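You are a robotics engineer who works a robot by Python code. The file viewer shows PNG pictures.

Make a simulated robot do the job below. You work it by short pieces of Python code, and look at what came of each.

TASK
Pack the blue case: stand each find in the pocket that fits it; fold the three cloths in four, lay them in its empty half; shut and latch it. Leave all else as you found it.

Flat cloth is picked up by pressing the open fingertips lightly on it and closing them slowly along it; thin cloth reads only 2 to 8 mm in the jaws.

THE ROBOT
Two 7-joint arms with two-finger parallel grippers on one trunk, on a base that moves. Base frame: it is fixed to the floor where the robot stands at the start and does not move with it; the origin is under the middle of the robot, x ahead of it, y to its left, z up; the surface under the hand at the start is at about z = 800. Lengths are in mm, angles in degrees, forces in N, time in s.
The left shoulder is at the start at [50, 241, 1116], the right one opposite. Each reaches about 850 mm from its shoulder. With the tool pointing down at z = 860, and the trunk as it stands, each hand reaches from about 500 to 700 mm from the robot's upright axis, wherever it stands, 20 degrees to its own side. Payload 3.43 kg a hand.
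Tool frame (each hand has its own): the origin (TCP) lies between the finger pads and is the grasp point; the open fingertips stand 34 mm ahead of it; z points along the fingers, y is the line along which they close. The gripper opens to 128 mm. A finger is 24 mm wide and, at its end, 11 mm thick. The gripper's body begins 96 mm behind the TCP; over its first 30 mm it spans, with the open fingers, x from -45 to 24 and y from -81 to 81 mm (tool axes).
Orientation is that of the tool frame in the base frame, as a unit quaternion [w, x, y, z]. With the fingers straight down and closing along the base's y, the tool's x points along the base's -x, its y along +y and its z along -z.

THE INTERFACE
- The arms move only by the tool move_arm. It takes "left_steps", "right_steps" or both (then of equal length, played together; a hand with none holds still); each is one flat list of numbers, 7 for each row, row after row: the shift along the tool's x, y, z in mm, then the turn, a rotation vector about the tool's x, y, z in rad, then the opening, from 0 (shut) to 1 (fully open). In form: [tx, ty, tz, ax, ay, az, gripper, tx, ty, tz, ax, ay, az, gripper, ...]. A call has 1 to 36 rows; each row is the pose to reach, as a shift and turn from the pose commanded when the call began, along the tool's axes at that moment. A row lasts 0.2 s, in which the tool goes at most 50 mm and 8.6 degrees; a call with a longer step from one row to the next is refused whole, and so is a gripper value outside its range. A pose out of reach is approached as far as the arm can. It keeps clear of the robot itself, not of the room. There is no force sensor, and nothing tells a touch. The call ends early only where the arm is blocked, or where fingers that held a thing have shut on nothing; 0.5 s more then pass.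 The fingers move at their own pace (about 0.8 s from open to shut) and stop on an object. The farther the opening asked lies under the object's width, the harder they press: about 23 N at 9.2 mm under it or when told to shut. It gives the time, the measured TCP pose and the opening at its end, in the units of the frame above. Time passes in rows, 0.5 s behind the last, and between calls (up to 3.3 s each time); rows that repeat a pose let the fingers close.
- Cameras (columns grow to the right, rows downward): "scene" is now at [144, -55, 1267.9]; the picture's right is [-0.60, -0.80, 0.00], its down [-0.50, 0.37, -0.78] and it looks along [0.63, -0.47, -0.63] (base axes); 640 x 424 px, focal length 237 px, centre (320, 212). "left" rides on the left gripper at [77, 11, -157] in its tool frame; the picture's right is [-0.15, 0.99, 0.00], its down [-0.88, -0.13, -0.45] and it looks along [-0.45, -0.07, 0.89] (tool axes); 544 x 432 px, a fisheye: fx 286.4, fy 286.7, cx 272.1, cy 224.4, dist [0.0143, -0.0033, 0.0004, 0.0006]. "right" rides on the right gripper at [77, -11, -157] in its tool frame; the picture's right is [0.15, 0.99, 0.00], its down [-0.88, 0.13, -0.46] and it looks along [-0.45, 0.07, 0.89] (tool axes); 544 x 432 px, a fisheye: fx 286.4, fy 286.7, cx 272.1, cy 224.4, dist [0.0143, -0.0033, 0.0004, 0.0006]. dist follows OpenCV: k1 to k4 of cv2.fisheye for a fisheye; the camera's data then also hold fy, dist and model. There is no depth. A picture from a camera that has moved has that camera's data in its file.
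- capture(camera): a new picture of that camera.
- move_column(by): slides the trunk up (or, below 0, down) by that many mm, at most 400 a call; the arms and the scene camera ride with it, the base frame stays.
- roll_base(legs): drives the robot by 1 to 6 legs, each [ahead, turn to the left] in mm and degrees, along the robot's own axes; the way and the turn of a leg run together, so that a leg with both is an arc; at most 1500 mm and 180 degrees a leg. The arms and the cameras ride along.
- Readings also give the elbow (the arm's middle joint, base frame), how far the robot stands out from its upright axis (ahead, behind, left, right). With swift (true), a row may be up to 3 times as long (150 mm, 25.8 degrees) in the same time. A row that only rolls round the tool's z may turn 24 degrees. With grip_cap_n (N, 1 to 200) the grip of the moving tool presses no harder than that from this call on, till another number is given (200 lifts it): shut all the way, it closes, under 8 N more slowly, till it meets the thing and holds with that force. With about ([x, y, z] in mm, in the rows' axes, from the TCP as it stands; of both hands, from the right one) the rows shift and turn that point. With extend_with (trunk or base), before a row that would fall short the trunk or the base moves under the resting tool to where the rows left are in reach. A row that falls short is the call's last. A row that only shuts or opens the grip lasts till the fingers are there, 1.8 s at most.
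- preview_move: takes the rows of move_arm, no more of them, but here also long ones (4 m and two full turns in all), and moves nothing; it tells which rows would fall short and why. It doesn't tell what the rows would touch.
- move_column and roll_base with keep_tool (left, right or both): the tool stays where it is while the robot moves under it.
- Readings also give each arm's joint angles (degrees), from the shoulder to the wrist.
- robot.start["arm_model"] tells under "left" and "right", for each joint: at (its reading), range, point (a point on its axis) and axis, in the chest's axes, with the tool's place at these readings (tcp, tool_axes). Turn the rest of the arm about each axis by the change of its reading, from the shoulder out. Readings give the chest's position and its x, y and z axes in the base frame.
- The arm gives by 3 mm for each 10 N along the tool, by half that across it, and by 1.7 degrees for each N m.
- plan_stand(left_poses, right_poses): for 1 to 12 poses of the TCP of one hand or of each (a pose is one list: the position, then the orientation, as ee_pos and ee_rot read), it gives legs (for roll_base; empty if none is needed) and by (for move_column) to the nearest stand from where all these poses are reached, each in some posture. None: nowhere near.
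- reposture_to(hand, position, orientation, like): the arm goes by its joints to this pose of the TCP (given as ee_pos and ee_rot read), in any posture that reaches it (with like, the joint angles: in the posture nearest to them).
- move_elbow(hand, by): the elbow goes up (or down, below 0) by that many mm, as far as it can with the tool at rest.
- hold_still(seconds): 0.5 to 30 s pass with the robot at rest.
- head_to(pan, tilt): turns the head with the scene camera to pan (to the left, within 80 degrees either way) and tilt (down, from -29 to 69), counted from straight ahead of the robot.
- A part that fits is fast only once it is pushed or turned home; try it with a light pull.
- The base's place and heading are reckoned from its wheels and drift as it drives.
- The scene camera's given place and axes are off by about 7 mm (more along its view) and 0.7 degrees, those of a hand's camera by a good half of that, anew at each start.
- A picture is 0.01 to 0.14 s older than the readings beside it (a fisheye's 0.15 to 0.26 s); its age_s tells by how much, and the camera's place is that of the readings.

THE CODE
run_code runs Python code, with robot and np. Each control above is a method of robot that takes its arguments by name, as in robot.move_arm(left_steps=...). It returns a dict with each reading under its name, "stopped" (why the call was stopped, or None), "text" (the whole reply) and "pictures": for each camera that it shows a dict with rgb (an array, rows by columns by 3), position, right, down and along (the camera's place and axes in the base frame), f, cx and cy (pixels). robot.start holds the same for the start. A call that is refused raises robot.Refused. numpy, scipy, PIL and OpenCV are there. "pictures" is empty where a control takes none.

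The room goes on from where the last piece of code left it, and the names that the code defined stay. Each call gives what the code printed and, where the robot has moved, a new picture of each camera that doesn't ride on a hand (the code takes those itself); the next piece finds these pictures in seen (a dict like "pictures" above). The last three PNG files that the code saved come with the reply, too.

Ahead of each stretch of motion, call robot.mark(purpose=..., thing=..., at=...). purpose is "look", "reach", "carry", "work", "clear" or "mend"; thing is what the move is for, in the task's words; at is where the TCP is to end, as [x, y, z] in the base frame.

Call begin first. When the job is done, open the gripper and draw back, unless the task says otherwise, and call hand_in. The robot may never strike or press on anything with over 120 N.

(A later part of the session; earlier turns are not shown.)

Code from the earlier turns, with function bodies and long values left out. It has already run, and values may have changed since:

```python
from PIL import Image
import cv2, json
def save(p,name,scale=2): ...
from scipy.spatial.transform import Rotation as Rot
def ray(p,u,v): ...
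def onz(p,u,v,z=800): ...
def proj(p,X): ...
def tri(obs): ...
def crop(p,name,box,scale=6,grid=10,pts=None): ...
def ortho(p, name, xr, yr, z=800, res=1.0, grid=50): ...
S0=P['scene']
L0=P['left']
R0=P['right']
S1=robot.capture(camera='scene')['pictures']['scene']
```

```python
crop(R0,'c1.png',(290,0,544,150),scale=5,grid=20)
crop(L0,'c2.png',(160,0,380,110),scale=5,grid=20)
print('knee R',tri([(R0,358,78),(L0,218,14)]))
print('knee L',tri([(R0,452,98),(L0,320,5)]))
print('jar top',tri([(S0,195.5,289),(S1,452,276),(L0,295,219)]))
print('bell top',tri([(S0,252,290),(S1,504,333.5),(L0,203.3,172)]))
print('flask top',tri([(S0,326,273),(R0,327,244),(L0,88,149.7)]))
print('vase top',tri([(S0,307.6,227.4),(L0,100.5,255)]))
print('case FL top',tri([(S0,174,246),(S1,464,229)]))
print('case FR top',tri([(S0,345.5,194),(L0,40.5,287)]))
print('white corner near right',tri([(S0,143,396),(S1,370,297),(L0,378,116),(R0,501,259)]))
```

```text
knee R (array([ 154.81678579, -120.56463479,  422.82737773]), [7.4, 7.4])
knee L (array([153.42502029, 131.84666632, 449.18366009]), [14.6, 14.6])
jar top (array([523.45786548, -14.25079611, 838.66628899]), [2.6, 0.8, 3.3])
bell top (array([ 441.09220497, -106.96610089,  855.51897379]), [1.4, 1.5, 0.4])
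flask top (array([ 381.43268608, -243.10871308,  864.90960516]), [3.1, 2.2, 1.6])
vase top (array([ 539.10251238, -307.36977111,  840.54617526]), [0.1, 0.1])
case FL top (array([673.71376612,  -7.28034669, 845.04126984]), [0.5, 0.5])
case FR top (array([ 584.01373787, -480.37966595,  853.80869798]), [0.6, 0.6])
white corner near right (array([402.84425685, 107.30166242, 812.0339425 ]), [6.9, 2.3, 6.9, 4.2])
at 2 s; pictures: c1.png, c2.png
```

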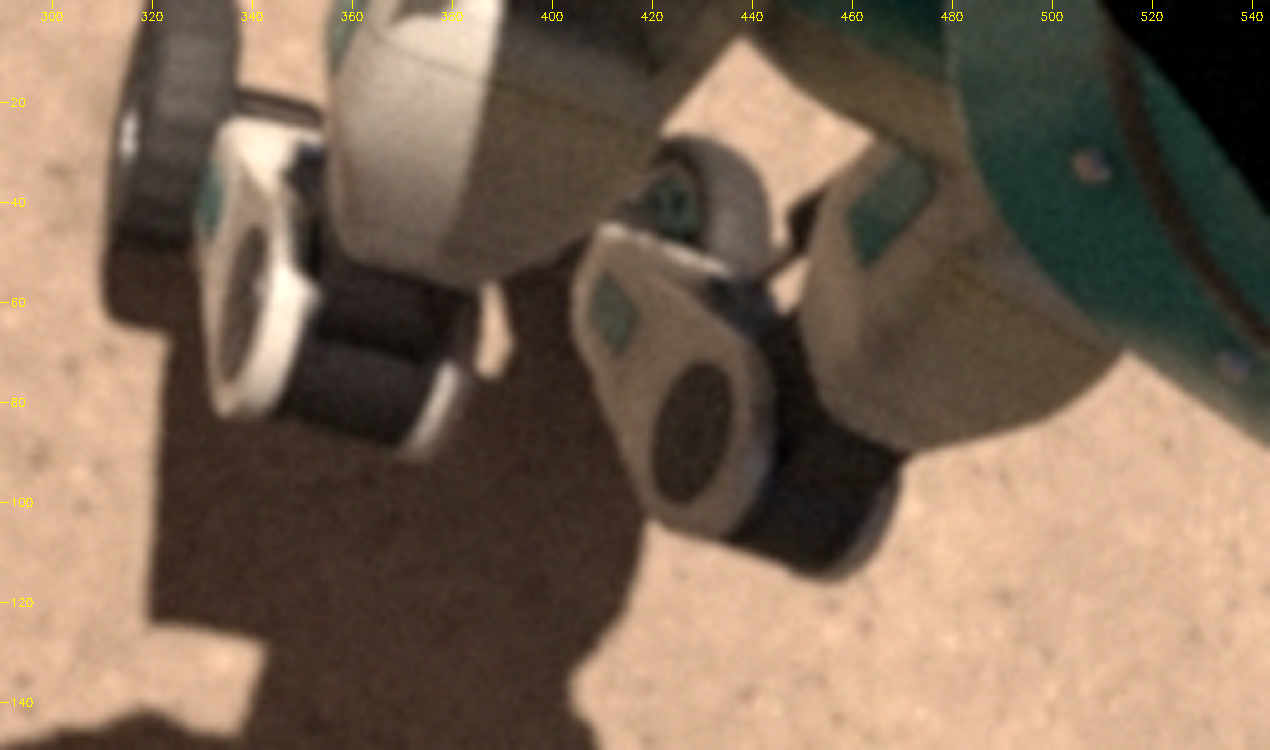

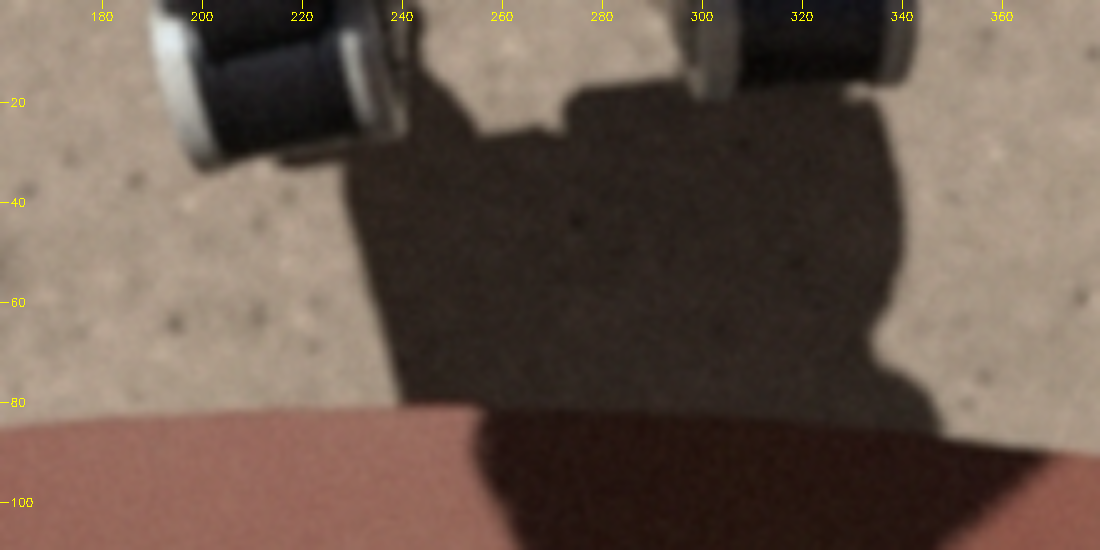

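```python
for uv in [(480,5),(485,35),(512,70),(543,88),(470,90)]:
    d=ray(R0,*uv);o=R0['position']
    print(uv,[np.round(o+d*(y-o[1])/d[1]) for y in(-150,-100,-50,0,100)])
AM=robot.start['arm_model']
from scipy.optimize import least_squares
def rotm(a,t):
    x,y,z=a;K=np.array([[0,-z,y],[z,0,-x],[-y,x,0]]);return np.eye(3)+np.sin(t)*K+(1-np.cos(t))*K@K
def fk(h,q,full=False):
    m=AM[h];R=np.eye(3);t=np.zeros(3);pts=[];axs=[]
    for i in range(7):
        a=np.array(m['axis'][i]);a=a/np.linalg.norm(a);p=np.array(m['point'][i])
        pts.append(R@p+t);axs.append(R@a)
        Ri=rotm(a,np.radians(q[i]-m['at'][i]));t=R@(p-Ri@p)+t;R=R@Ri
    pos=R@np.array(m['tcp'])+t;Rt=R@np.array(m['tool_axes']).T
    return (pos,Rt,np.array(pts),np.array(axs)) if full else (pos,Rt)
def ik(h,pos,R,q0,iters=60):
    rg=np.array(AM[h]['range']);q=np.array(q0,float)
    for it in range(iters):
        p,Rt,pts,axs=fk(h,q,True)
        e=np.r_[pos-p,200*Rot.from_matrix(R@Rt.T).as_rotvec()]
        if np.linalg.norm(e)<0.3:break
        J=np.vstack([np.cross(axs,p-pts).T,200*axs.T])
        W=np.ones(7)
        for k in range(3):
            Jw=J*W;dq=W*(Jw.T@np.linalg.solve(Jw@Jw.T+100*np.eye(6),e))
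            dq=np.degrees(dq);dq*=min(1,15/max(np.abs(dq).max(),1e-9))
            bad=((q+dq<rg[:,0]+2)&(dq<0))|((q+dq>rg[:,1]-2)&(dq>0))
            if not (bad&(W>0)).any():break
            W[bad]=0
        q=np.clip(q+dq,rg[:,0]+2,rg[:,1]-2)
    return q,np.linalg.norm(e)
Rdown=np.diag([-1.,1,-1])
def Rz(a): return rotm([0,0,1],np.radians(a))
def Ry(a): return rotm([0,1,0],np.radians(a))
def Rx(a): return rotm([1,0,0],np.radians(a))
def ori(yaw=0,tilt=0,roll=0):
    # yaw about base z; tilt>0: fingers point forward (along yaw heading); roll>0: fingers point to the left
    return Rz(yaw)@Ry(-tilt)@Rx(roll)@Rdown
print(ori(0,30)[:,2],ori(0,0,30)[:,2])
def quat(R): q=Rot.from_matrix(R).as_quat(); return [float(q[3]),float(q[0]),float(q[1]),float(q[2])]
def q2R(q): return Rot.from_quat([q[1],q[2],q[3],q[0]]).as_matrix()
for h in('left','right'):
    p,R,pts,ax=fk(h,AM[h]['at'],True); print(np.linalg.norm(pts[3]-pts[1]),np.linalg.norm(pts[5]-pts[3]),np.linalg.norm(p-pts[5]))
crop(S1,'c1.png',(440,170,640,290),scale=6)
crop(S0,'c2.png',(160,160,360,270),scale=7)
```

```text
(480, 5) [array([  92., -150.,  900.]), array([  54., -100.,  832.]), array([ 16., -50., 764.]), array([-21.,   0., 696.]), array([-97., 100., 560.])]
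(485, 35) [array([ 127., -150.,  914.]), array([  99., -100.,  849.]), array([ 71., -50., 785.]), array([ 43.,   0., 721.]), array([-13., 100., 593.])]
(512, 70) [array([ 161., -150.,  957.]), array([ 143., -100.,  905.]), array([124., -50., 853.]), array([106.,   0., 801.]), array([ 69., 100., 698.])]
(543, 88) [array([ 173., -150.,  994.]), array([ 158., -100.,  952.]), array([142., -50., 910.]), array([127.,   0., 869.]), array([ 97., 100., 785.])]
(470, 90) [array([ 183., -150.,  905.]), array([ 171., -100.,  839.]), array([158., -50., 773.]), array([146.,   0., 706.]), array([121., 100., 573.])]
[ 0.5        0.        -0.8660254] [ 0.         0.5       -0.8660254]
310.65472795372034 300.61345611931614 236.00010593217962
310.653665679322 300.635560105587 236.00004237287754
at 2 s; pictures: c1.png, c2.png
```

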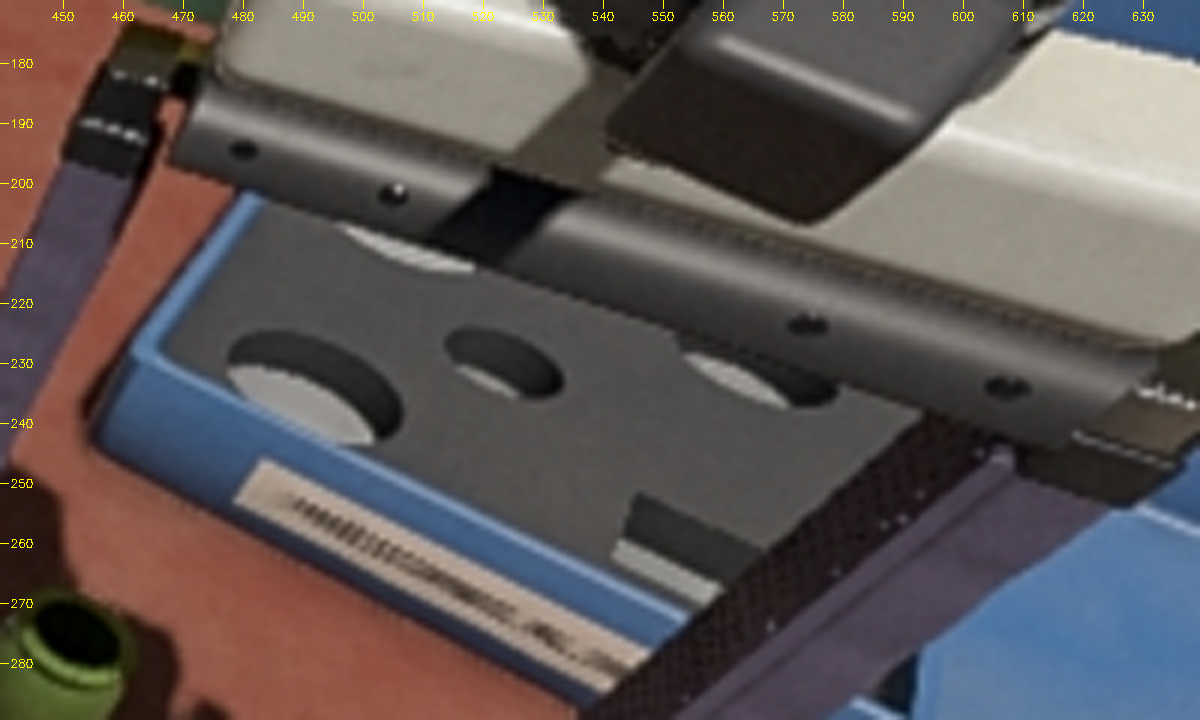

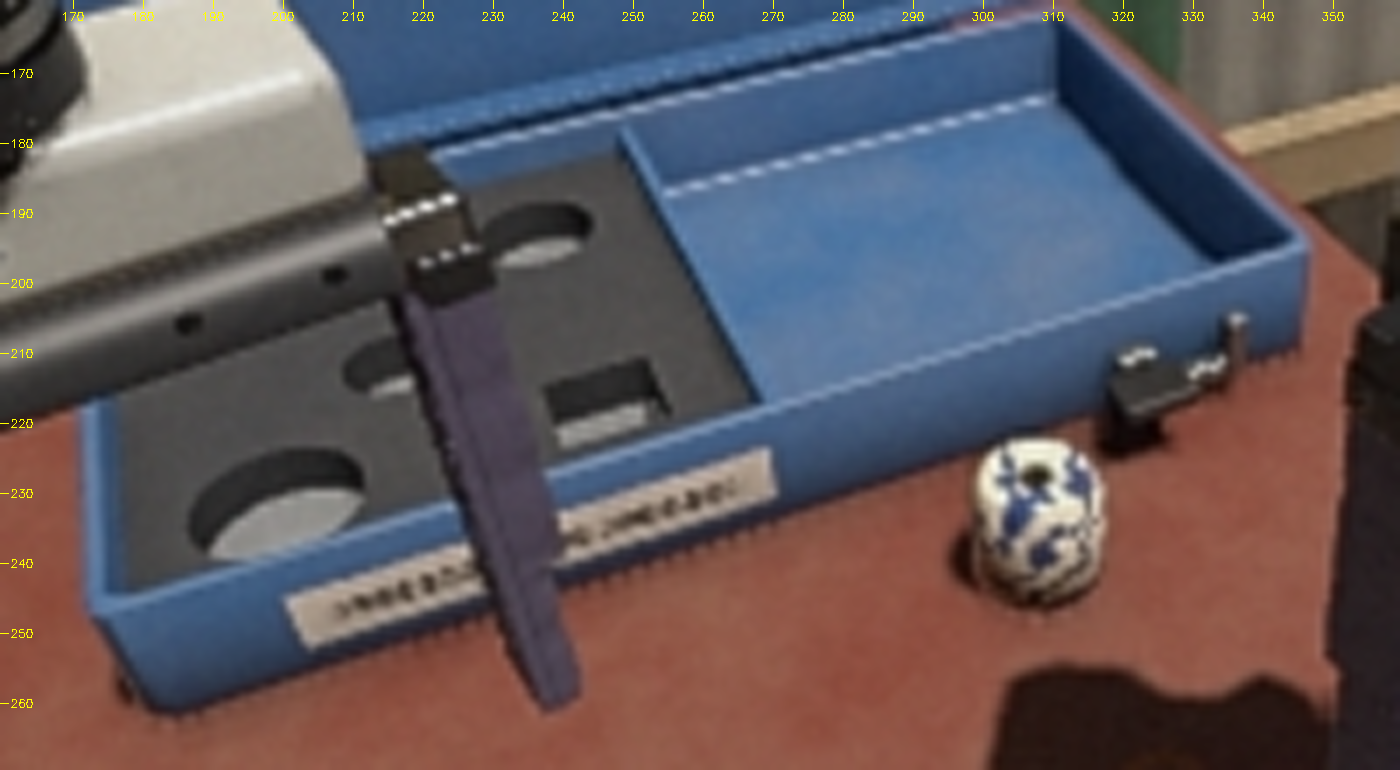

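```python
ST0=robot.start
def pose(r,h): return np.array(r[h+'_ee_pos'],float),q2R(r[h+'_ee_rot'])
def tips(r,h,w=None):
    p,R=pose(r,h); w=r[h+'_width'] if w is None else w
    return np.array([p+R@np.array([sx*12,sy*(w/2+t),34]) for sy in(-1,1) for t in(0,11) for sx in(-1,1)])
def multi(name,items,scale=8,half=22,cols=4):
    tiles=[]
    for p,c,pts in items:
        x0=int(round(c[0]))-half;y0=int(round(c[1]))-half
        pad=cv2.copyMakeBorder(p['rgb'],200,200,200,200,cv2.BORDER_CONSTANT)
        t=pad[y0+200:y0+200+2*half,x0+200:x0+200+2*half].astype(float)
        t=(255*(t/max(np.percentile(t,99.5),1)).clip(0,1)**0.75).astype(np.uint8)
        im=cv2.resize(t,None,fx=scale,fy=scale,interpolation=cv2.INTER_CUBIC).copy()
        g=10
        for x in range((x0//g+1)*g,x0+2*half,g):
            X=int((x-x0+0.5)*scale); cv2.line(im,(X,0),(X,8),(255,255,0),1); cv2.putText(im,str(x),(X-12,20),0,0.38,(255,255,0),1)
        for y in range((y0//g+1)*g,y0+2*half,g):
            Y=int((y-y0+0.5)*scale); cv2.line(im,(0,Y),(8,Y),(255,255,0),1); cv2.putText(im,str(y),(10,Y+4),0,0.38,(255,255,0),1)
        if pts is not None:
            for q in pts: cv2.circle(im,(int((q[0]-x0+0.5)*scale),int((q[1]-y0+0.5)*scale)),1 if len(pts)>30 else 2,(0,255,255),-1)
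        cv2.putText(im,f'{x0},{y0}',(im.shape[1]-75,im.shape[0]-6),0,0.45,(255,255,255),1)
        cv2.rectangle(im,(0,0),(im.shape[1]-1,im.shape[0]-1),(255,255,255),1)
        tiles.append(im)
    while len(tiles)%cols: tiles.append(np.zeros_like(tiles[0]))
    Image.fromarray(np.vstack([np.hstack(tiles[i:i+cols]) for i in range(0,len(tiles),cols)])).save(name)
it=[]
for p,h in[(L0,'left'),(R0,'right'),(S0,'left'),(S1,'left'),(S0,'right')]:
    uv=proj(p,tips(ST0,h))
    for k in(0,4): it.append((p,uv[k:k+4].mean(0),uv))
multi('m.png',it,scale=8,half=25)
```

```text
at 2 s; pictures: m.png
```

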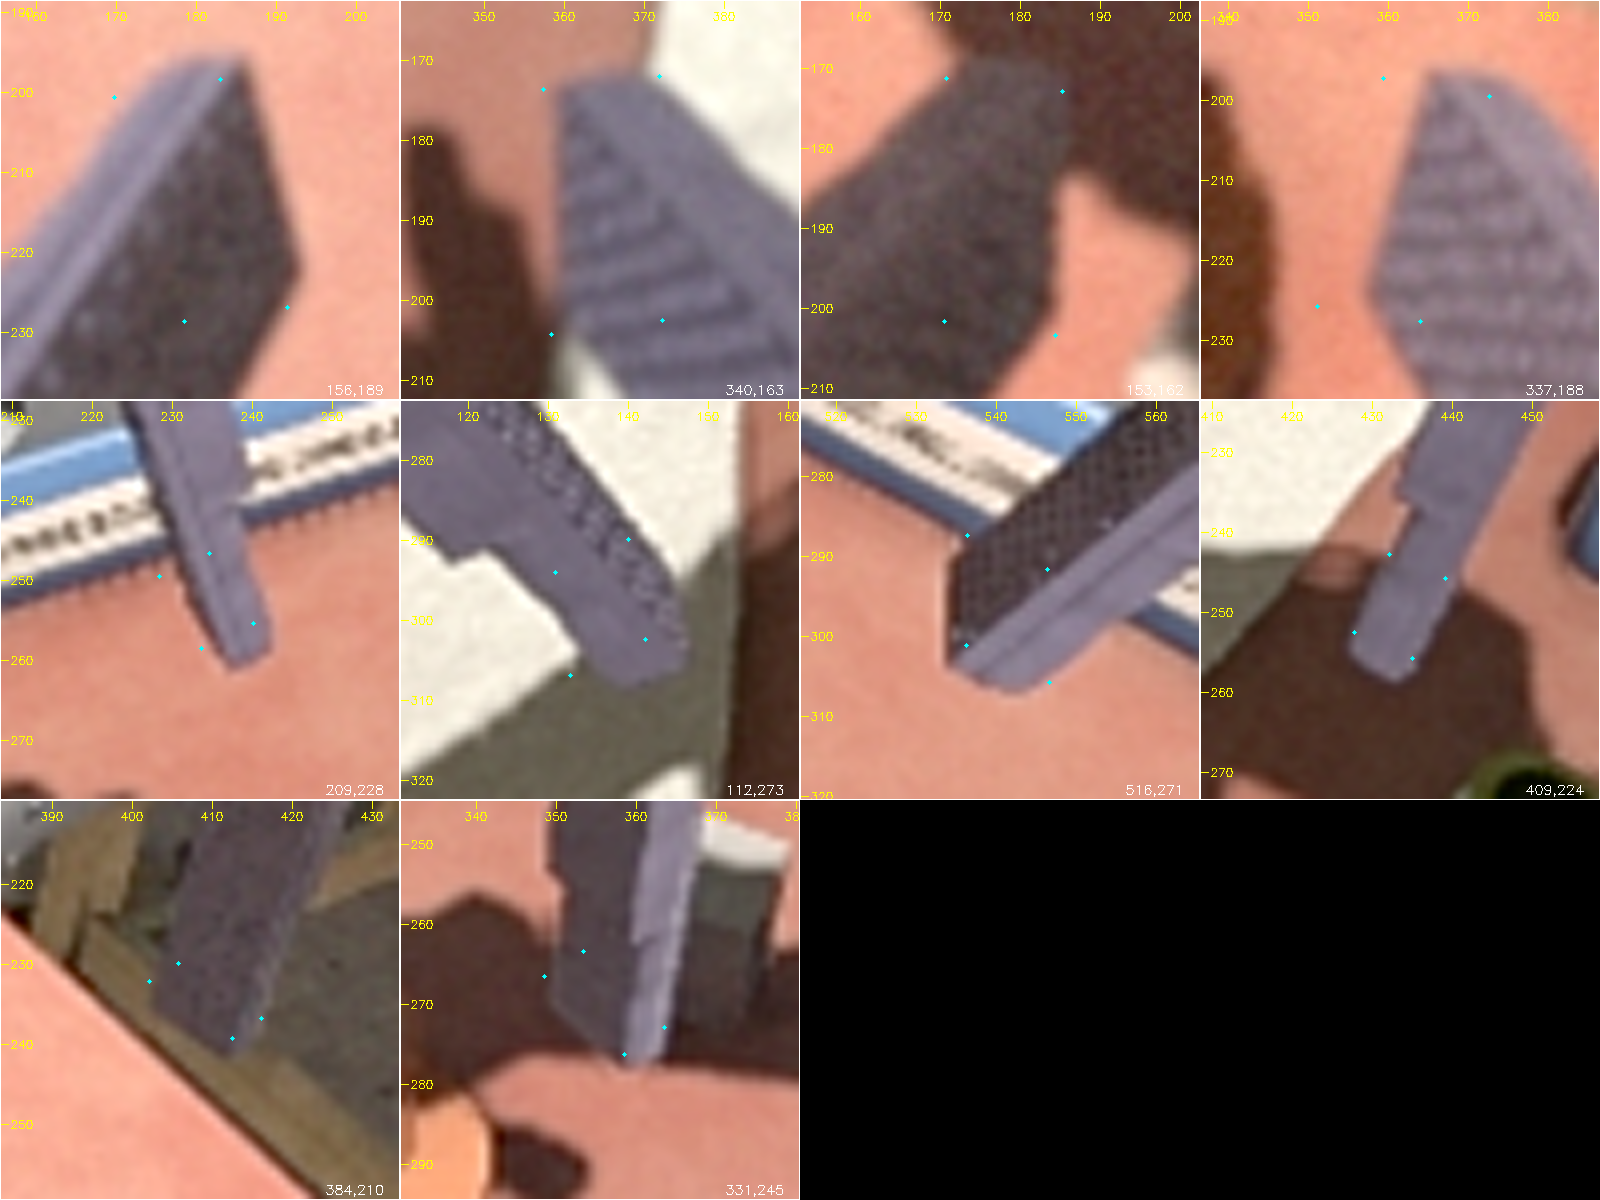

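```python
def blob(p,c,r=5,dark=True):
    g=p['rgb'].astype(float).mean(2);x,y=int(round(c[0])),int(round(c[1]))
    t=g[y-r:y+r+1,x-r:x+r+1];b=np.median(np.r_[t[0],t[-1],t[:,0],t[:,-1]])
    w=(b-t) if dark else (t-b);w=np.clip(w-0.3*w.max(),0,None);Y,X=np.mgrid[y-r:y+r+1,x-r:x+r+1]
    return np.array([(w*X).sum()/w.sum(),(w*Y).sum()/w.sum()])
it=[(L0,c,None) for c in[(106,318),(170,317),(370,297),(445,283)]]+[(R0,c,None) for c in[(90,284),(173,302),(396,325),(461,325)]]+[(S0,c,None) for c in[(208,199),(186,206),(128,226),(101,234)]]+[(S1,c,None) for c in[(607,234),(574,224),(505,202),(480,194)]]
multi('m.png',it,scale=10,half=12)
it=[(L0,(378,116),None),(R0,(501,259),None),(S0,(143,396),None),(S1,(370,297),None),(L0,(537,149),None),(S1,(277,221),None),(S0,(156,258),None),(S1,(439,221),None),(R0,(135,113),None),(S0,(432,270),None),(L0,(41,287),None),(S0,(345,194),None)]
multi('m2.png',it,scale=10,half=15)
```

```text
at 2 s; pictures: m.png, m2.png
```

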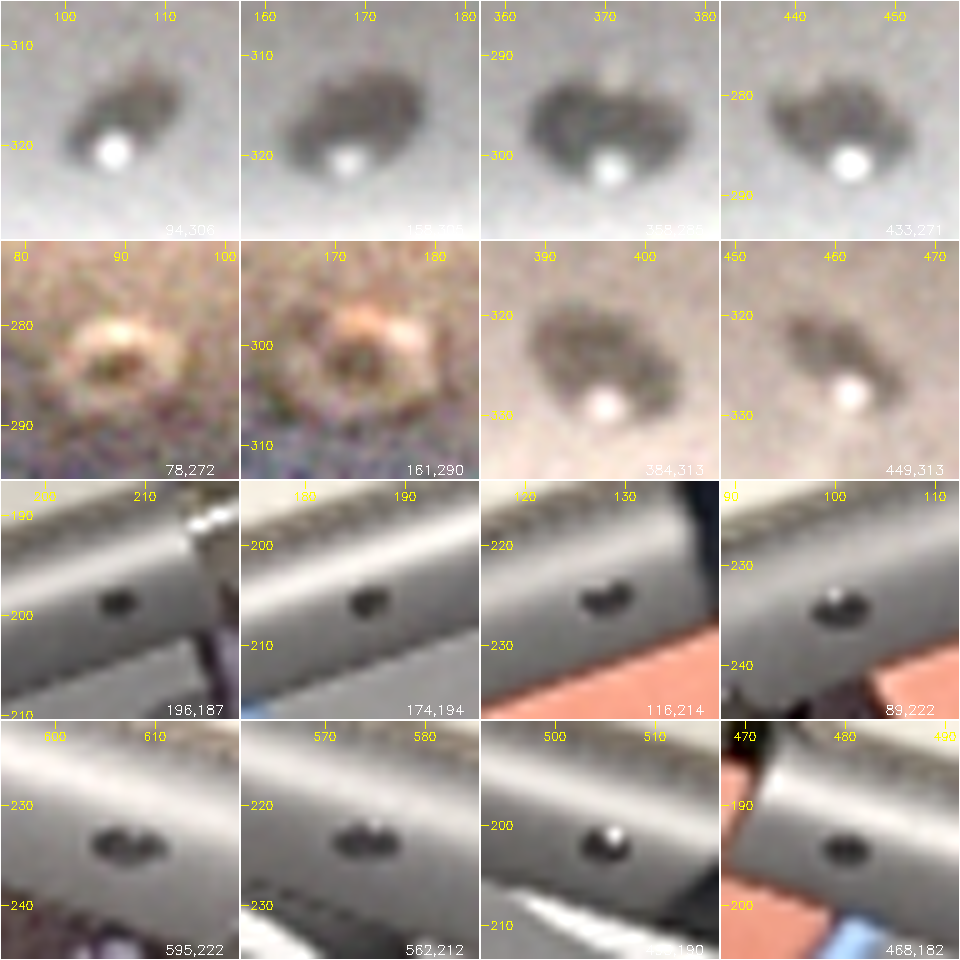

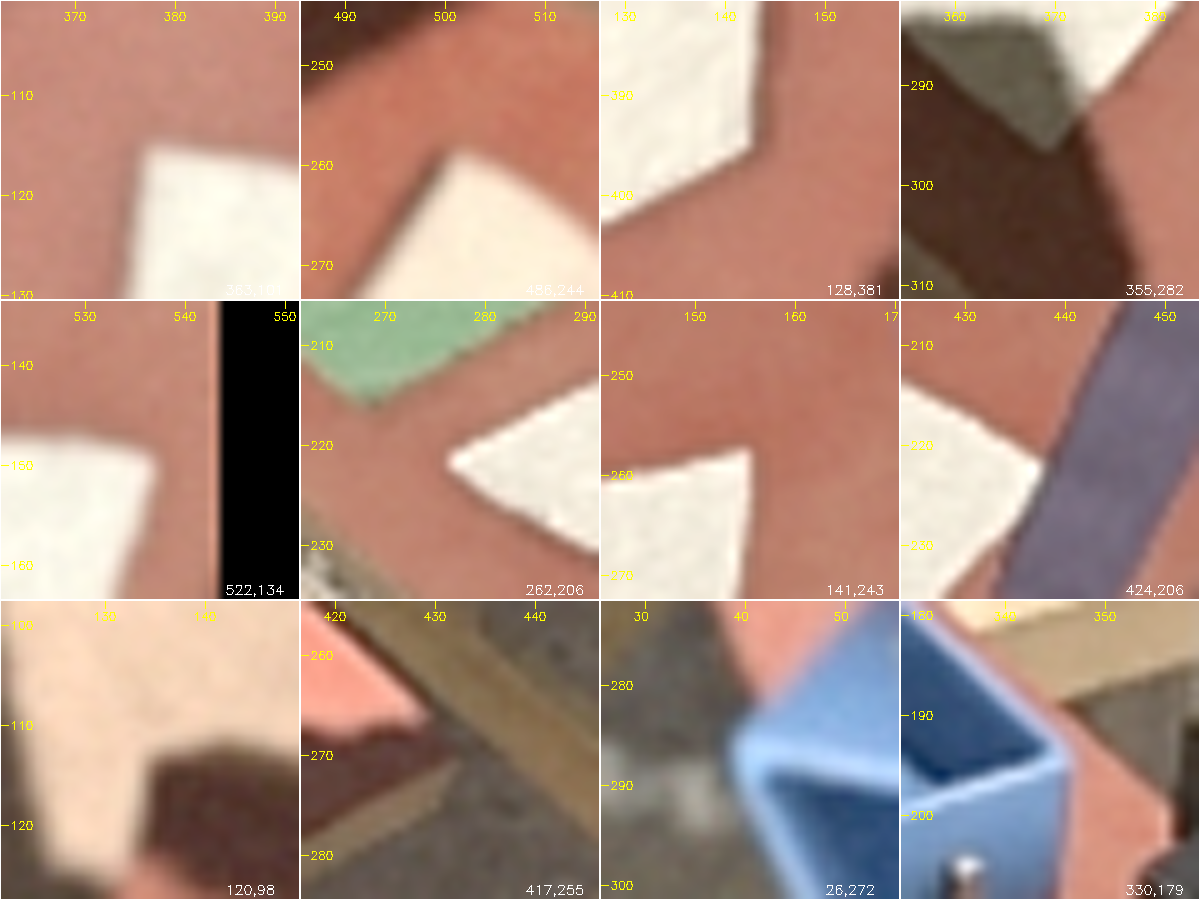

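```python
CAL={'scene':np.zeros(6),'left':np.zeros(6),'right':np.zeros(6)}
def corr(p,c=None):
    c=CAL[p['cam']] if c is None else c
    B=np.array([p['right'],p['down'],p['along']],float).T
    U,_,Vt=np.linalg.svd(B);B=U@Vt
    q=dict(p);q['position']=np.array(p['position'])+B@c[:3]
    B2=B@Rot.from_rotvec(np.radians(c[3:])).as_matrix()
    q['right'],q['down'],q['along']=B2.T;return q
for p,c in[(S0,'scene'),(S1,'scene'),(L0,'left'),(R0,'right')]: p['cam']=c;p['st']=ST0
WOBS={ # world points
 'wNR':[(L0,376.8,115.0),(R0,501.2,258.2),(S0,142.8,395.4),(S1,369.2,297.0)],
 'wNL':[(L0,537.3,149.7),(S1,275.7,221.5)],
 'tabNR':[(R0,134.5,113.8),(S0,432.8,270.2)],
 'caseFRin':[(L0,42,288.2),(S0,344.8,193.2)],
 'jar':[(S0,195.5,289),(S1,452,276),(L0,295,219)],
 'bell':[(S1,504,333.5),(L0,203.3,172)],
 'flask':[(S0,326,273),(R0,327,244),(L0,88,149.7)],
 'vase':[(S0,307.6,227.4),(L0,100.5,255)]}
WZ={'wNR':802,'wNL':802,'tabNR':800}
TOBS=[ # pic, hand, kind, sx, sy, u, v
 (L0,'left','tip',1,-1,186.2,196.0),(L0,'left','tip',-1,-1,193.2,222.0),(L0,'left','tip',1,1,359.2,174.0),(L0,'left','tip',-1,1,360.3,200.5),
 (R0,'right','tip',-1,-1,184.3,199.5),(R0,'right','tip',1,1,364.8,196.3),(R0,'right','tip',-1,1,357.3,224),
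 (S0,'left','tip',1,-1,237.2,261.3),(S0,'left','tip',-1,-1,231.3,251.2),(S0,'left','tip',1,1,147.5,305.3),(S0,'left','tip',-1,1,146.5,295),
 (S1,'left','tip',1,-1,533.7,303.3),(S1,'left','tip',-1,-1,533.7,290.5),(S1,'left','tip',1,1,434.5,257.8),
 (S0,'right','tip',1,-1,413,241.3),(S0,'right','tip',-1,-1,402.5,234),(S0,'right','tip',1,1,363.3,277)]
for p,h,l in[(L0,'left',[(106,317.6),(169,317),(370.3,297.4),(444.7,283.4)]),(R0,'right',[(89.2,283.8),(172.5,302),(395.8,324.8),(461,324.8)]),(S0,'left',[(207.3,198.7),(186.4,205.7),(128.2,225.1),(100.4,234.1)]),(S1,'left',[(607.4,234),(574.2,223.7),(505.1,202),(480.1,194.4)])]:
    for (k,s),uv in zip([('so',-1),('si',-1),('si',1),('so',1)],l): TOBS.append((p,h,k,0,s,*uv))
GEO=np.array([10,24,60,35,-85.])
def bundle(verbose=True):
    global GEO
    names=list(WOBS)
    x0=np.r_[CAL['scene'],CAL['left'],CAL['right'],GEO,np.concatenate([tri([(corr(p),u,v) for p,u,v in WOBS[n]])[0] for n in names])]
    def res(x):
        C={'scene':x[:6],'left':x[6:12],'right':x[12:18]};g=x[18:23];out=[];cache={}
        def cp(p):
            if id(p) not in cache: cache[id(p)]=corr(p,C[p['cam']])
            return cache[id(p)]
        for i,n in enumerate(names):
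            X=x[23+3*i:26+3*i]
            for p,u,v in WOBS[n]: out+=list((proj(cp(p),X)-[u,v])/0.6)
        for p,h,k,sx,sy,u,v in TOBS:
            t,R=pose(p['st'],h);w=p['st'][h+'_width']
            X={'tip':[sx*g[0],sy*w/2,34],'so':[g[1],sy*g[2],g[4]],'si':[g[1],sy*g[3],g[4]]}[k]
            out+=list((proj(cp(p),t+R@np.array(X))-[u,v])/(0.9 if k=='tip' else 0.6))
        for i,n in enumerate(names):
            if n in WZ: out.append((x[25+3*i]-WZ[n])/4)
        out+=list(C['scene']/[4,4,6,.45,.45,.45])+list(C['left']/[2.5,2.5,3,.3,.3,.3])+list(C['right']/[2.5,2.5,3,.3,.3,.3])
        return np.array(out)
    s=least_squares(res,x0,loss='soft_l1',f_scale=2)
    x=s.x;CAL['scene'],CAL['left'],CAL['right']=x[:6],x[6:12],x[12:18];GEO=x[18:23]
    W={n:x[23+3*i:26+3*i] for i,n in enumerate(names)}
    if verbose:
        print(CAL,GEO);print(W);print('rms',np.sqrt(np.mean(s.fun**2)));print(np.round(s.fun,1))
    return W
np.set_printoptions(precision=2,suppress=True,linewidth=160)
W=bundle()
```

```text
{'scene': array([-1.32, -4.15, -7.44,  0.25, -0.13,  0.09]), 'left': array([-2.64,  1.42, -2.85, -0.2 ,  0.26, -0.49]), 'right': array([-1.18,  2.35,  6.56,  0.28, -0.41, -0.2 ])} [  11.08   22.25   53.39   29.26 -102.76]
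{'wNR': array([408.86, 111.91, 801.07]), 'wNL': array([466.41, 433.99, 801.33]), 'tabNR': array([ 275.54, -499.13,  796.01]), 'caseFRin': array([ 595.55, -484.82,  855.07]), 'jar': array([519.94, -12.88, 850.47]), 'bell': array([ 441.53, -106.75,  862.79]), 'flask': array([ 384.91, -246.47,  864.64]), 'vase': array([ 540.27, -304.56,  849.03])}
rms 0.7280389595847909
[ 0.9 -0.9 -0.9  0.9  0.4 -0.   0.2 -0.1 -0.  -0.1  0.1 -0.3  0.2 -0.6 -0.4 -1.6 -0.3  0.5  0.   1.  -0.5  1.5  0.3 -0.6 -0.7  0.2  0.9  0.4  0.9 -0.  -0.1
 -0.  -0.2  0.2  0.1 -0.3 -0.1  0.4 -0.1  0.2  0.7  0.2  1.   0.4 -0.3 -0.5 -0.9  1.   1.3 -0.   0.6 -0.3  0.1 -0.8 -0.7 -0.4  0.4  1.8  0.3 -1.3 -1.  -2.5
 -0.1 -0.7  0.3 -0.4  0.1  0.4 -1.   0.4  0.1  1.3  0.5 -2.3 -0.4  0.1  0.1  0.3 -0.3  0.2  0.1 -0.6 -0.1  1.1 -0.4  0.4  0.1 -0.4 -0.3 -1.1 -0.3 -0.5 -0.1
 -0.5 -0.  -0.   0.   0.6 -0.2  0.3  0.   0.2 -0.1  0.4  0.3  0.2 -0.2 -0.2 -1.  -0.3 -1.  -1.2  0.5 -0.3  0.2 -1.1  0.6 -0.9 -0.7  0.9 -1.6 -0.5  0.9  2.2
  0.9 -1.4 -0.7]
at 2 s; pictures: none, as the robot has not moved
```

```python
def circ(c,r,z,n=36):
    a=np.linspace(0,2*np.pi,n,endpoint=False);return np.c_[c[0]+r*np.cos(a),c[1]+r*np.sin(a),np.full(n,z)]
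def fitcirc(p,uvs,z):
    X=np.array([onz(corr(p),u,v,z)[:2] for u,v in uvs])
    s=least_squares(lambda x:np.hypot(*(X-x[:2]).T)-x[2],np.r_[X.mean(0),20]);return s.x,np.abs(s.fun).max()
FIND={'jar':((520,-13),[(15,800),(18.5,825),(17,850)]),'bell':((441.5,-106.7),[(29,800),(17,830),(5,863)]),'flask':((385,-246.5),[(34,815),(14,835),(13,865)]),'vase':((540.3,-304.6),[(20,800),(24,828),(5,849)])}
def showfinds():
    it=[]
    for n,ps in[('jar',[S0,S1,L0]),('bell',[S0,S1,L0]),('flask',[S0,R0,L0]),('vase',[S0,S1,L0])]:
        c,l=FIND[n]
        for p in ps:
            q=corr(p);it.append((p,proj(q,[*c,828]),proj(q,np.vstack([circ(c,r,z,24) for r,z in l]))))
    multi('m.png',it[:6],scale=8,half=32,cols=3);multi('m2.png',it[6:],scale=8,half=34,cols=3)
showfinds()
FLp=[(478,231),(480,227),(485,224.7),(492,225.3),(499,228.5),(504.5,233.5),(506.5,239),(504,242.5)]
FLq=[(187,236),(187.5,231),(192,226.5),(200,223.7),(207,224),(210.7,226.5),(211.5,229.5)]
for z in(825,830,835,840,845): print(z,fitcirc(S1,FLp,z),fitcirc(S0,FLq,z))
```

```text
825 (array([733.22, -72.1 ,  32.2 ]), np.float64(1.7084975005079421)) (array([732.2 , -68.39,  32.28]), np.float64(1.0228514473111403))
830 (array([726.57, -70.72,  31.84]), np.float64(1.6893338547611485)) (array([725.65, -68.21,  31.92]), np.float64(1.0115064666196076))
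835 (array([719.92, -69.34,  31.48]), np.float64(1.670170207587688)) (array([719.11, -68.03,  31.56]), np.float64(1.0001614855973138))
840 (array([713.27, -67.97,  31.12]), np.float64(1.6510065606167679)) (array([712.57, -67.85,  31.21]), np.float64(0.9888165047892592))
845 (array([706.62, -66.59,  30.76]), np.float64(1.631842914581764)) (array([706.02, -67.67,  30.85]), np.float64(0.9774715237511522))
at 2 s; pictures: m.png, m2.png
```

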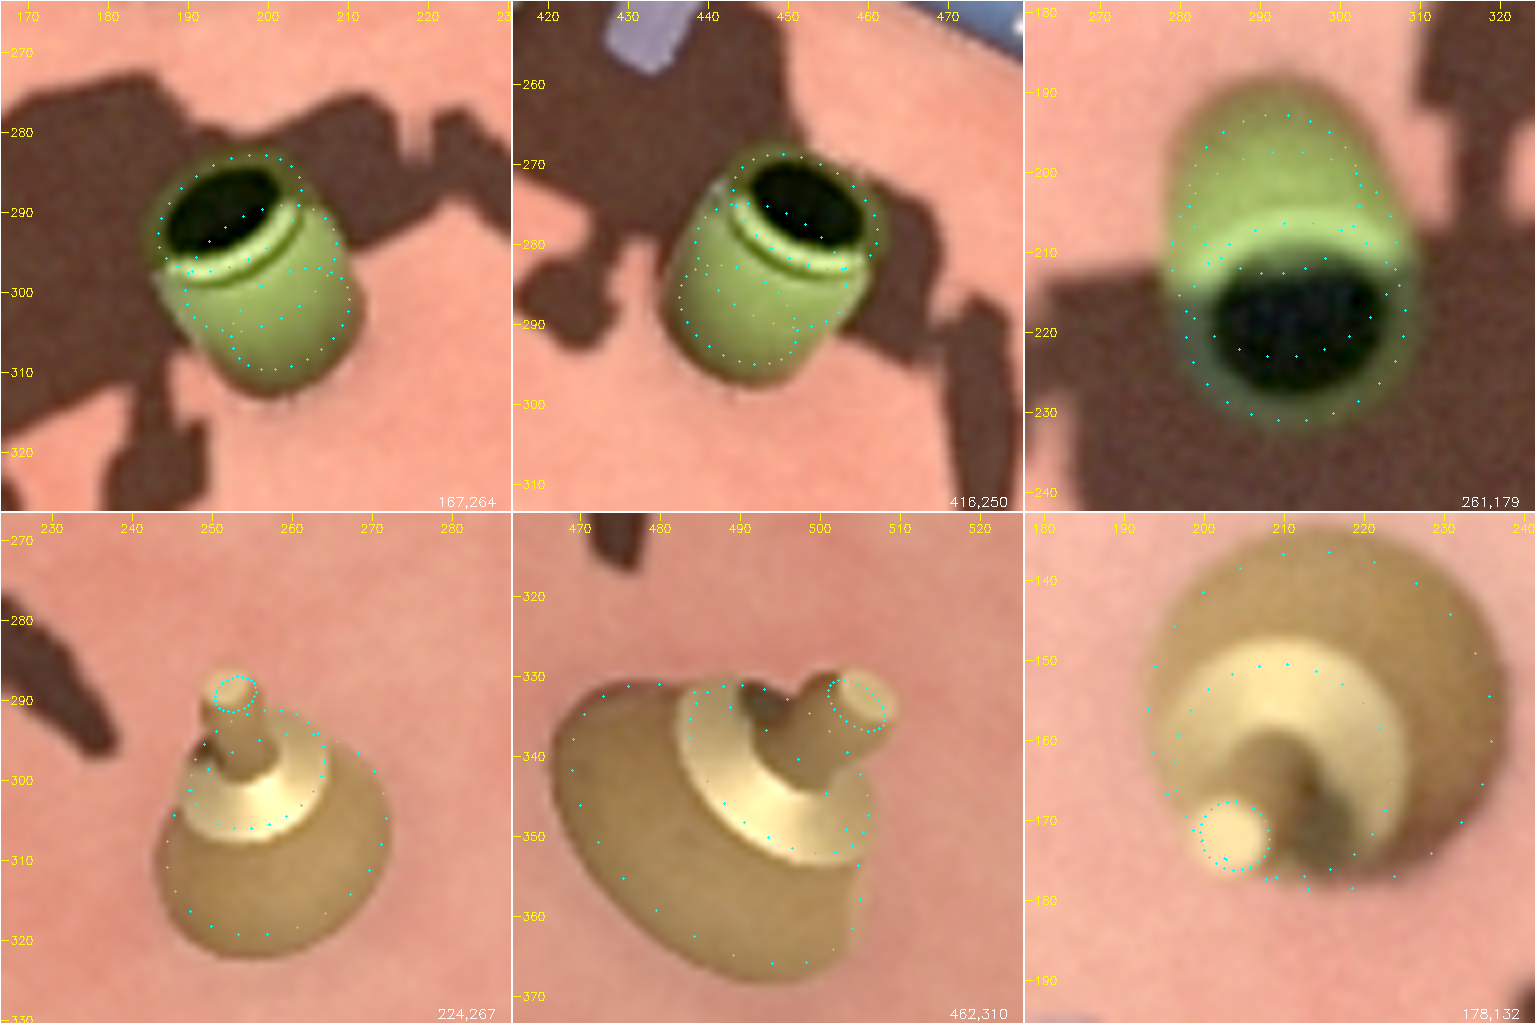

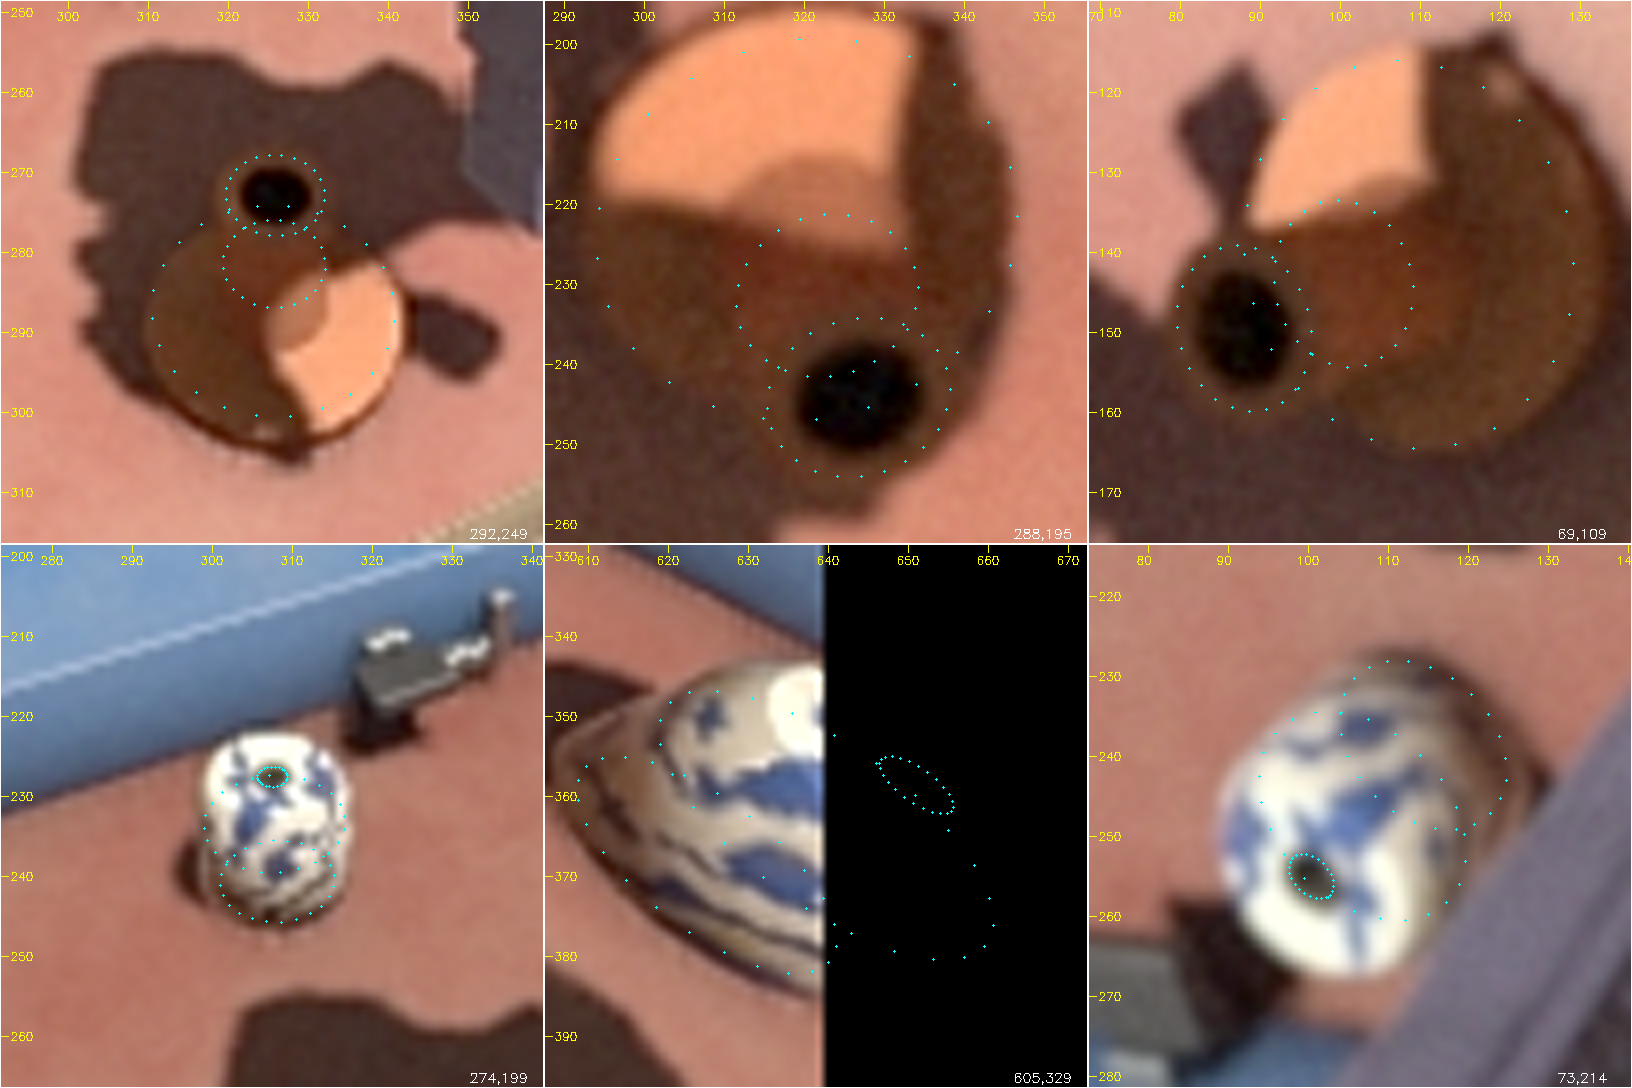

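```python
from scipy.interpolate import CubicHermiteSpline,PchipInterpolator
ST=dict(robot.start)
CMD={h:[*pose(ST,h),128.] for h in('left','right')}
def upd(r,resync=False):
    global ST
    ST={k:v for k,v in r.items() if k not in('pictures',)}
    if resync:
        for h in CMD: CMD[h][0],CMD[h][1]=pose(ST,h)
    return r
def snap(c):
    r=robot.capture(camera=c);p=r['pictures'][c];p['cam']=c
    p['st']={k:v for k,v in (r if 'left_ee_pos' in r else ST).items() if k!='pictures'};return p
def status():
    for h in('left','right'):
        p,R=pose(ST,h);print(h,p,'err',p-CMD[h][0],'ang %.1f'%np.degrees(Rot.from_matrix(R@CMD[h][1].T).magnitude()),'w',ST[h+'_width'],'q',ST[h+'_joint angles'],'elb',ST[h+'_elbow'])
    print('t',ST['t'],'base',ST['robot x, y, heading'],'chest',ST['chest position'],'stopped',ST.get('stopped'))
def mkrows(h,wps,speed=36,aspeed=6.5,n=None):
    # wps: (pos,R,open_mm[,speed]) ; None keeps the last value
    p0,R0_,g0=CMD[h];K=[np.r_[0,0,0,0,0,0,g0]];T=[0.];pl,Rl,gl=p0,R0_,g0
    for w in wps:
        p=pl if w[0] is None else np.array(w[0],float);R=Rl if w[1] is None else w[1];g=gl if w[2] is None else w[2]
        sp=w[3] if len(w)>3 else speed
        rv=Rot.from_matrix(R0_.T@R).as_rotvec()
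        a=np.linalg.norm(rv)
        if a>1e-6:
            alt=rv*(1-2*np.pi/a)
            if np.linalg.norm(alt-K[-1][3:6])<np.linalg.norm(rv-K[-1][3:6]): rv=alt
        K.append(np.r_[p-p0,rv,g])
        T.append(T[-1]+max(np.linalg.norm(p-pl)/sp,np.degrees(Rot.from_matrix(Rl.T@R).magnitude())/aspeed,0.8))
        pl,Rl,gl=p,R,g
    K=np.array(K);T=np.array(T)
    if len(T)>2: D=PchipInterpolator(T,K).derivative()(T)
    else: D=np.zeros_like(K)
    D[0]=0.6*(K[1]-K[0])/(T[1]-T[0]);D[-1]=0.4*(K[-1]-K[-2])/(T[-1]-T[-2])
    f=CubicHermiteSpline(T,K,D);N=max(int(np.ceil(T[-1])),n or 1)
    while True:
        Y=f(np.linspace(0,T[-1],N+1));dp=np.linalg.norm(np.diff(Y[:,:3],axis=0),axis=1).max()
        Rs=Rot.from_rotvec(Y[:,3:6]);da=np.degrees((Rs[:-1].inv()*Rs[1:]).magnitude()).max()
        if dp<=49 and da<=8.4:break
        N+=1
    return [(p0+y[:3],R0_@Rot.from_rotvec(y[3:6]).as_matrix(),float(np.clip(y[6],0,128))) for y in Y[1:]]
def flat(h,poses):
    p0,R0_,_=CMD[h];out=[]
    for p,R,g in poses: out+=[*map(float,R0_.T@(p-p0)),*map(float,Rot.from_matrix(R0_.T@R).as_rotvec()),float(g/128)]
    return out
def play(PS,preview=False,quiet=False,**kw):
    N=max(len(v) for v in PS.values())
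    PS={h:v+[v[-1]]*(N-len(v)) for h,v in PS.items()}
    if preview:
        idx=np.unique(np.linspace(0,N-1,min(N,36)).round().astype(int))
        r=robot.preview_move(**{h+'_steps':flat(h,[v[i] for i in idx]) for h,v in PS.items()});print(N,'rows;',r['text']);return r
    for i in range(0,N,36):
        r=robot.move_arm(**{h+'_steps':flat(h,v[i:i+36]) for h,v in PS.items()},**kw);upd(r)
        for h,v in PS.items(): CMD[h]=list(v[i:i+36][-1])
        bad=r['stopped'] or any(np.linalg.norm(pose(ST,h)[0]-CMD[h][0])>9 for h in PS)
        if bad:
            print('!!',r['text']);upd(r,True);break
    if not quiet: status()
    return r
def go(left=None,right=None,preview=False,speed=36,aspeed=6.5,quiet=False,**kw):
    A={h:w for h,w in(('left',left),('right',right)) if w}
    N=max(len(mkrows(h,w,speed,aspeed)) for h,w in A.items())
    return play({h:mkrows(h,w,speed,aspeed,N) for h,w in A.items()},preview,quiet,**kw)
def grip(quiet=False,cap=None,**g):
    kw={'grip_cap_n':cap} if cap else {}
    return play({h:[(CMD[h][0],CMD[h][1],v)] for h,v in g.items()},False,quiet,**kw)
Z=np.array([0,0,1.])
Rfl=ori(18,28);Gfl=np.array([385,-246.5,850])-20*Rfl[:,2]
Rbe=ori(-20,0);Gbe=np.array([441.8,-106.7,877])
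go(left=[(Gbe+45*Z,Rbe,48)],right=[(Gfl-50*Rfl[:,2]+10*Z,Rfl,62)],preview=True)
go(left=[(Gbe+45*Z,Rbe,48),(Gbe,None,None)],right=[(Gfl-50*Rfl[:,2]+10*Z,Rfl,62),(Gfl,None,None)],preview=True)
print(Gfl)
```

```text
6 rows; right hand would fall short: row 4, 5, 6 (row 4: joint 4 at its end (1 is at the shoulder); short by 5.0 mm and 2.0 degrees; the last pose is in reach with the trunk moved by -100.0 mm; with extend_with the robot looks for a place from which the rows are in reach)
8 rows; right hand would fall short: row 4, 5, 6, 7, 8 (row 4: joint 4 at its end (1 is at the shoulder); short by 11.0 mm and 4.0 degrees; another posture of the arm reaches the last pose; with extend_with the robot looks for a place from which the rows are in reach)
[ 376.07 -249.4   867.66]
at 2 s; pictures: scene
```

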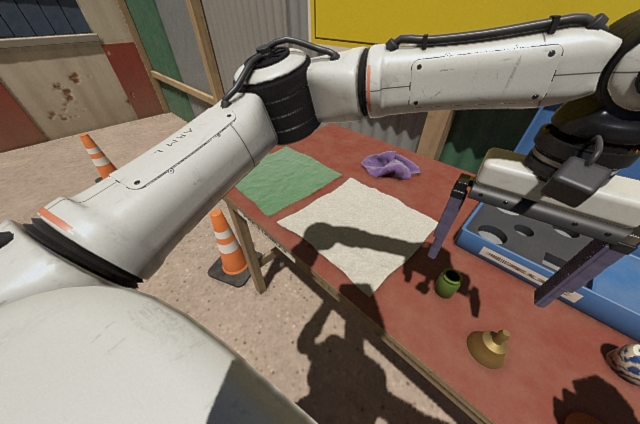

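```python
for yaw,tl in[(35,26),(50,26),(60,26)]:
    Rfl=ori(yaw,tl);Gfl=np.array([385,-246.5,850])-20*Rfl[:,2]
    go(left=[(Gbe+45*Z,Rbe,48),(Gbe,None,None)],right=[(Gfl-40*Rfl[:,2]+15*Z,Rfl,62),(Gfl,None,None)],preview=True)
    q,e=ik('right',Gfl-[0,0,1116],Rfl,ST['right_joint angles']);print(q,e)
    for y2 in(20,30,40):
        R2=ori(y2,tl);q2,e=ik('right',np.array([845-175,45,865-1116])-20*R2[:,2],R2,q);print('  place',y2,q2,e)
print(ik('left',Gbe-[0,0,1116],Rbe,ST['left_joint angles']))
```

```text
9 rows; every row is in reach
[ -32.04  110.54   16.77  138.14 -104.58   42.43 -149.71] 0.19530982661361307
  place 20 [ -56.42  140.54   47.66  107.92  -91.98   20.15 -132.36] 204.72184532531145
  place 30 [ -55.99  140.54   45.53  106.95  -88.87   16.12 -144.02] 202.8643501076363
  place 40 [ -55.61  140.54   45.38  106.93  -77.87   16.81 -162.28] 199.87266203971885
11 rows; right hand would fall short: row 7, 8, 9, 10, 11 (row 7: joint 7 at its end (1 is at the shoulder); short by 8.0 mm and 4.0 degrees; another posture of the arm reaches the last pose; with extend_with the robot looks for a place from which the rows are in reach)
[ -26.4   144.37   -5.62  135.72  -90.58    3.4  -164.66] 11.09146691059154
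  place 20 [ -53.03  144.37   45.34  109.93 -100.24   21.31 -119.39] 199.96948641155657
  place 30 [ -53.46  144.37   45.69  108.66  -95.93   20.88 -132.  ] 194.85471819860032
  place 40 [ -53.92  144.37   42.35  105.36  -75.69   14.04 -161.67] 191.52879070749262
13 rows; right hand would fall short: row 7, 8, 9, 10, 11, 12, 13 (row 7: joint 7 at its end (1 is at the shoulder); short by 7.0 mm and 5.0 degrees; another posture of the arm reaches the last pose; with extend_with the robot looks for a place from which the rows are in reach)
[ -26.87  135.89   -3.16  136.29 -103.11    9.68 -164.7 ] 28.66765556433382
  place 20 [ -56.13  138.69   50.54  113.55 -108.83   27.64 -115.35] 212.46597603512606
  place 30 [ -56.61  142.1    47.56  106.1   -82.66   20.27 -148.55] 194.02757566505
  place 40 [ -56.4   137.06   46.08  108.74  -81.93   16.16 -160.97] 210.63482712022494
(array([ 91.32,  -7.48, -92.35,  69.55,  92.11, -88.1 ,  56.97]), np.float64(0.018616234604331212))
at 2 s; pictures: scene
```

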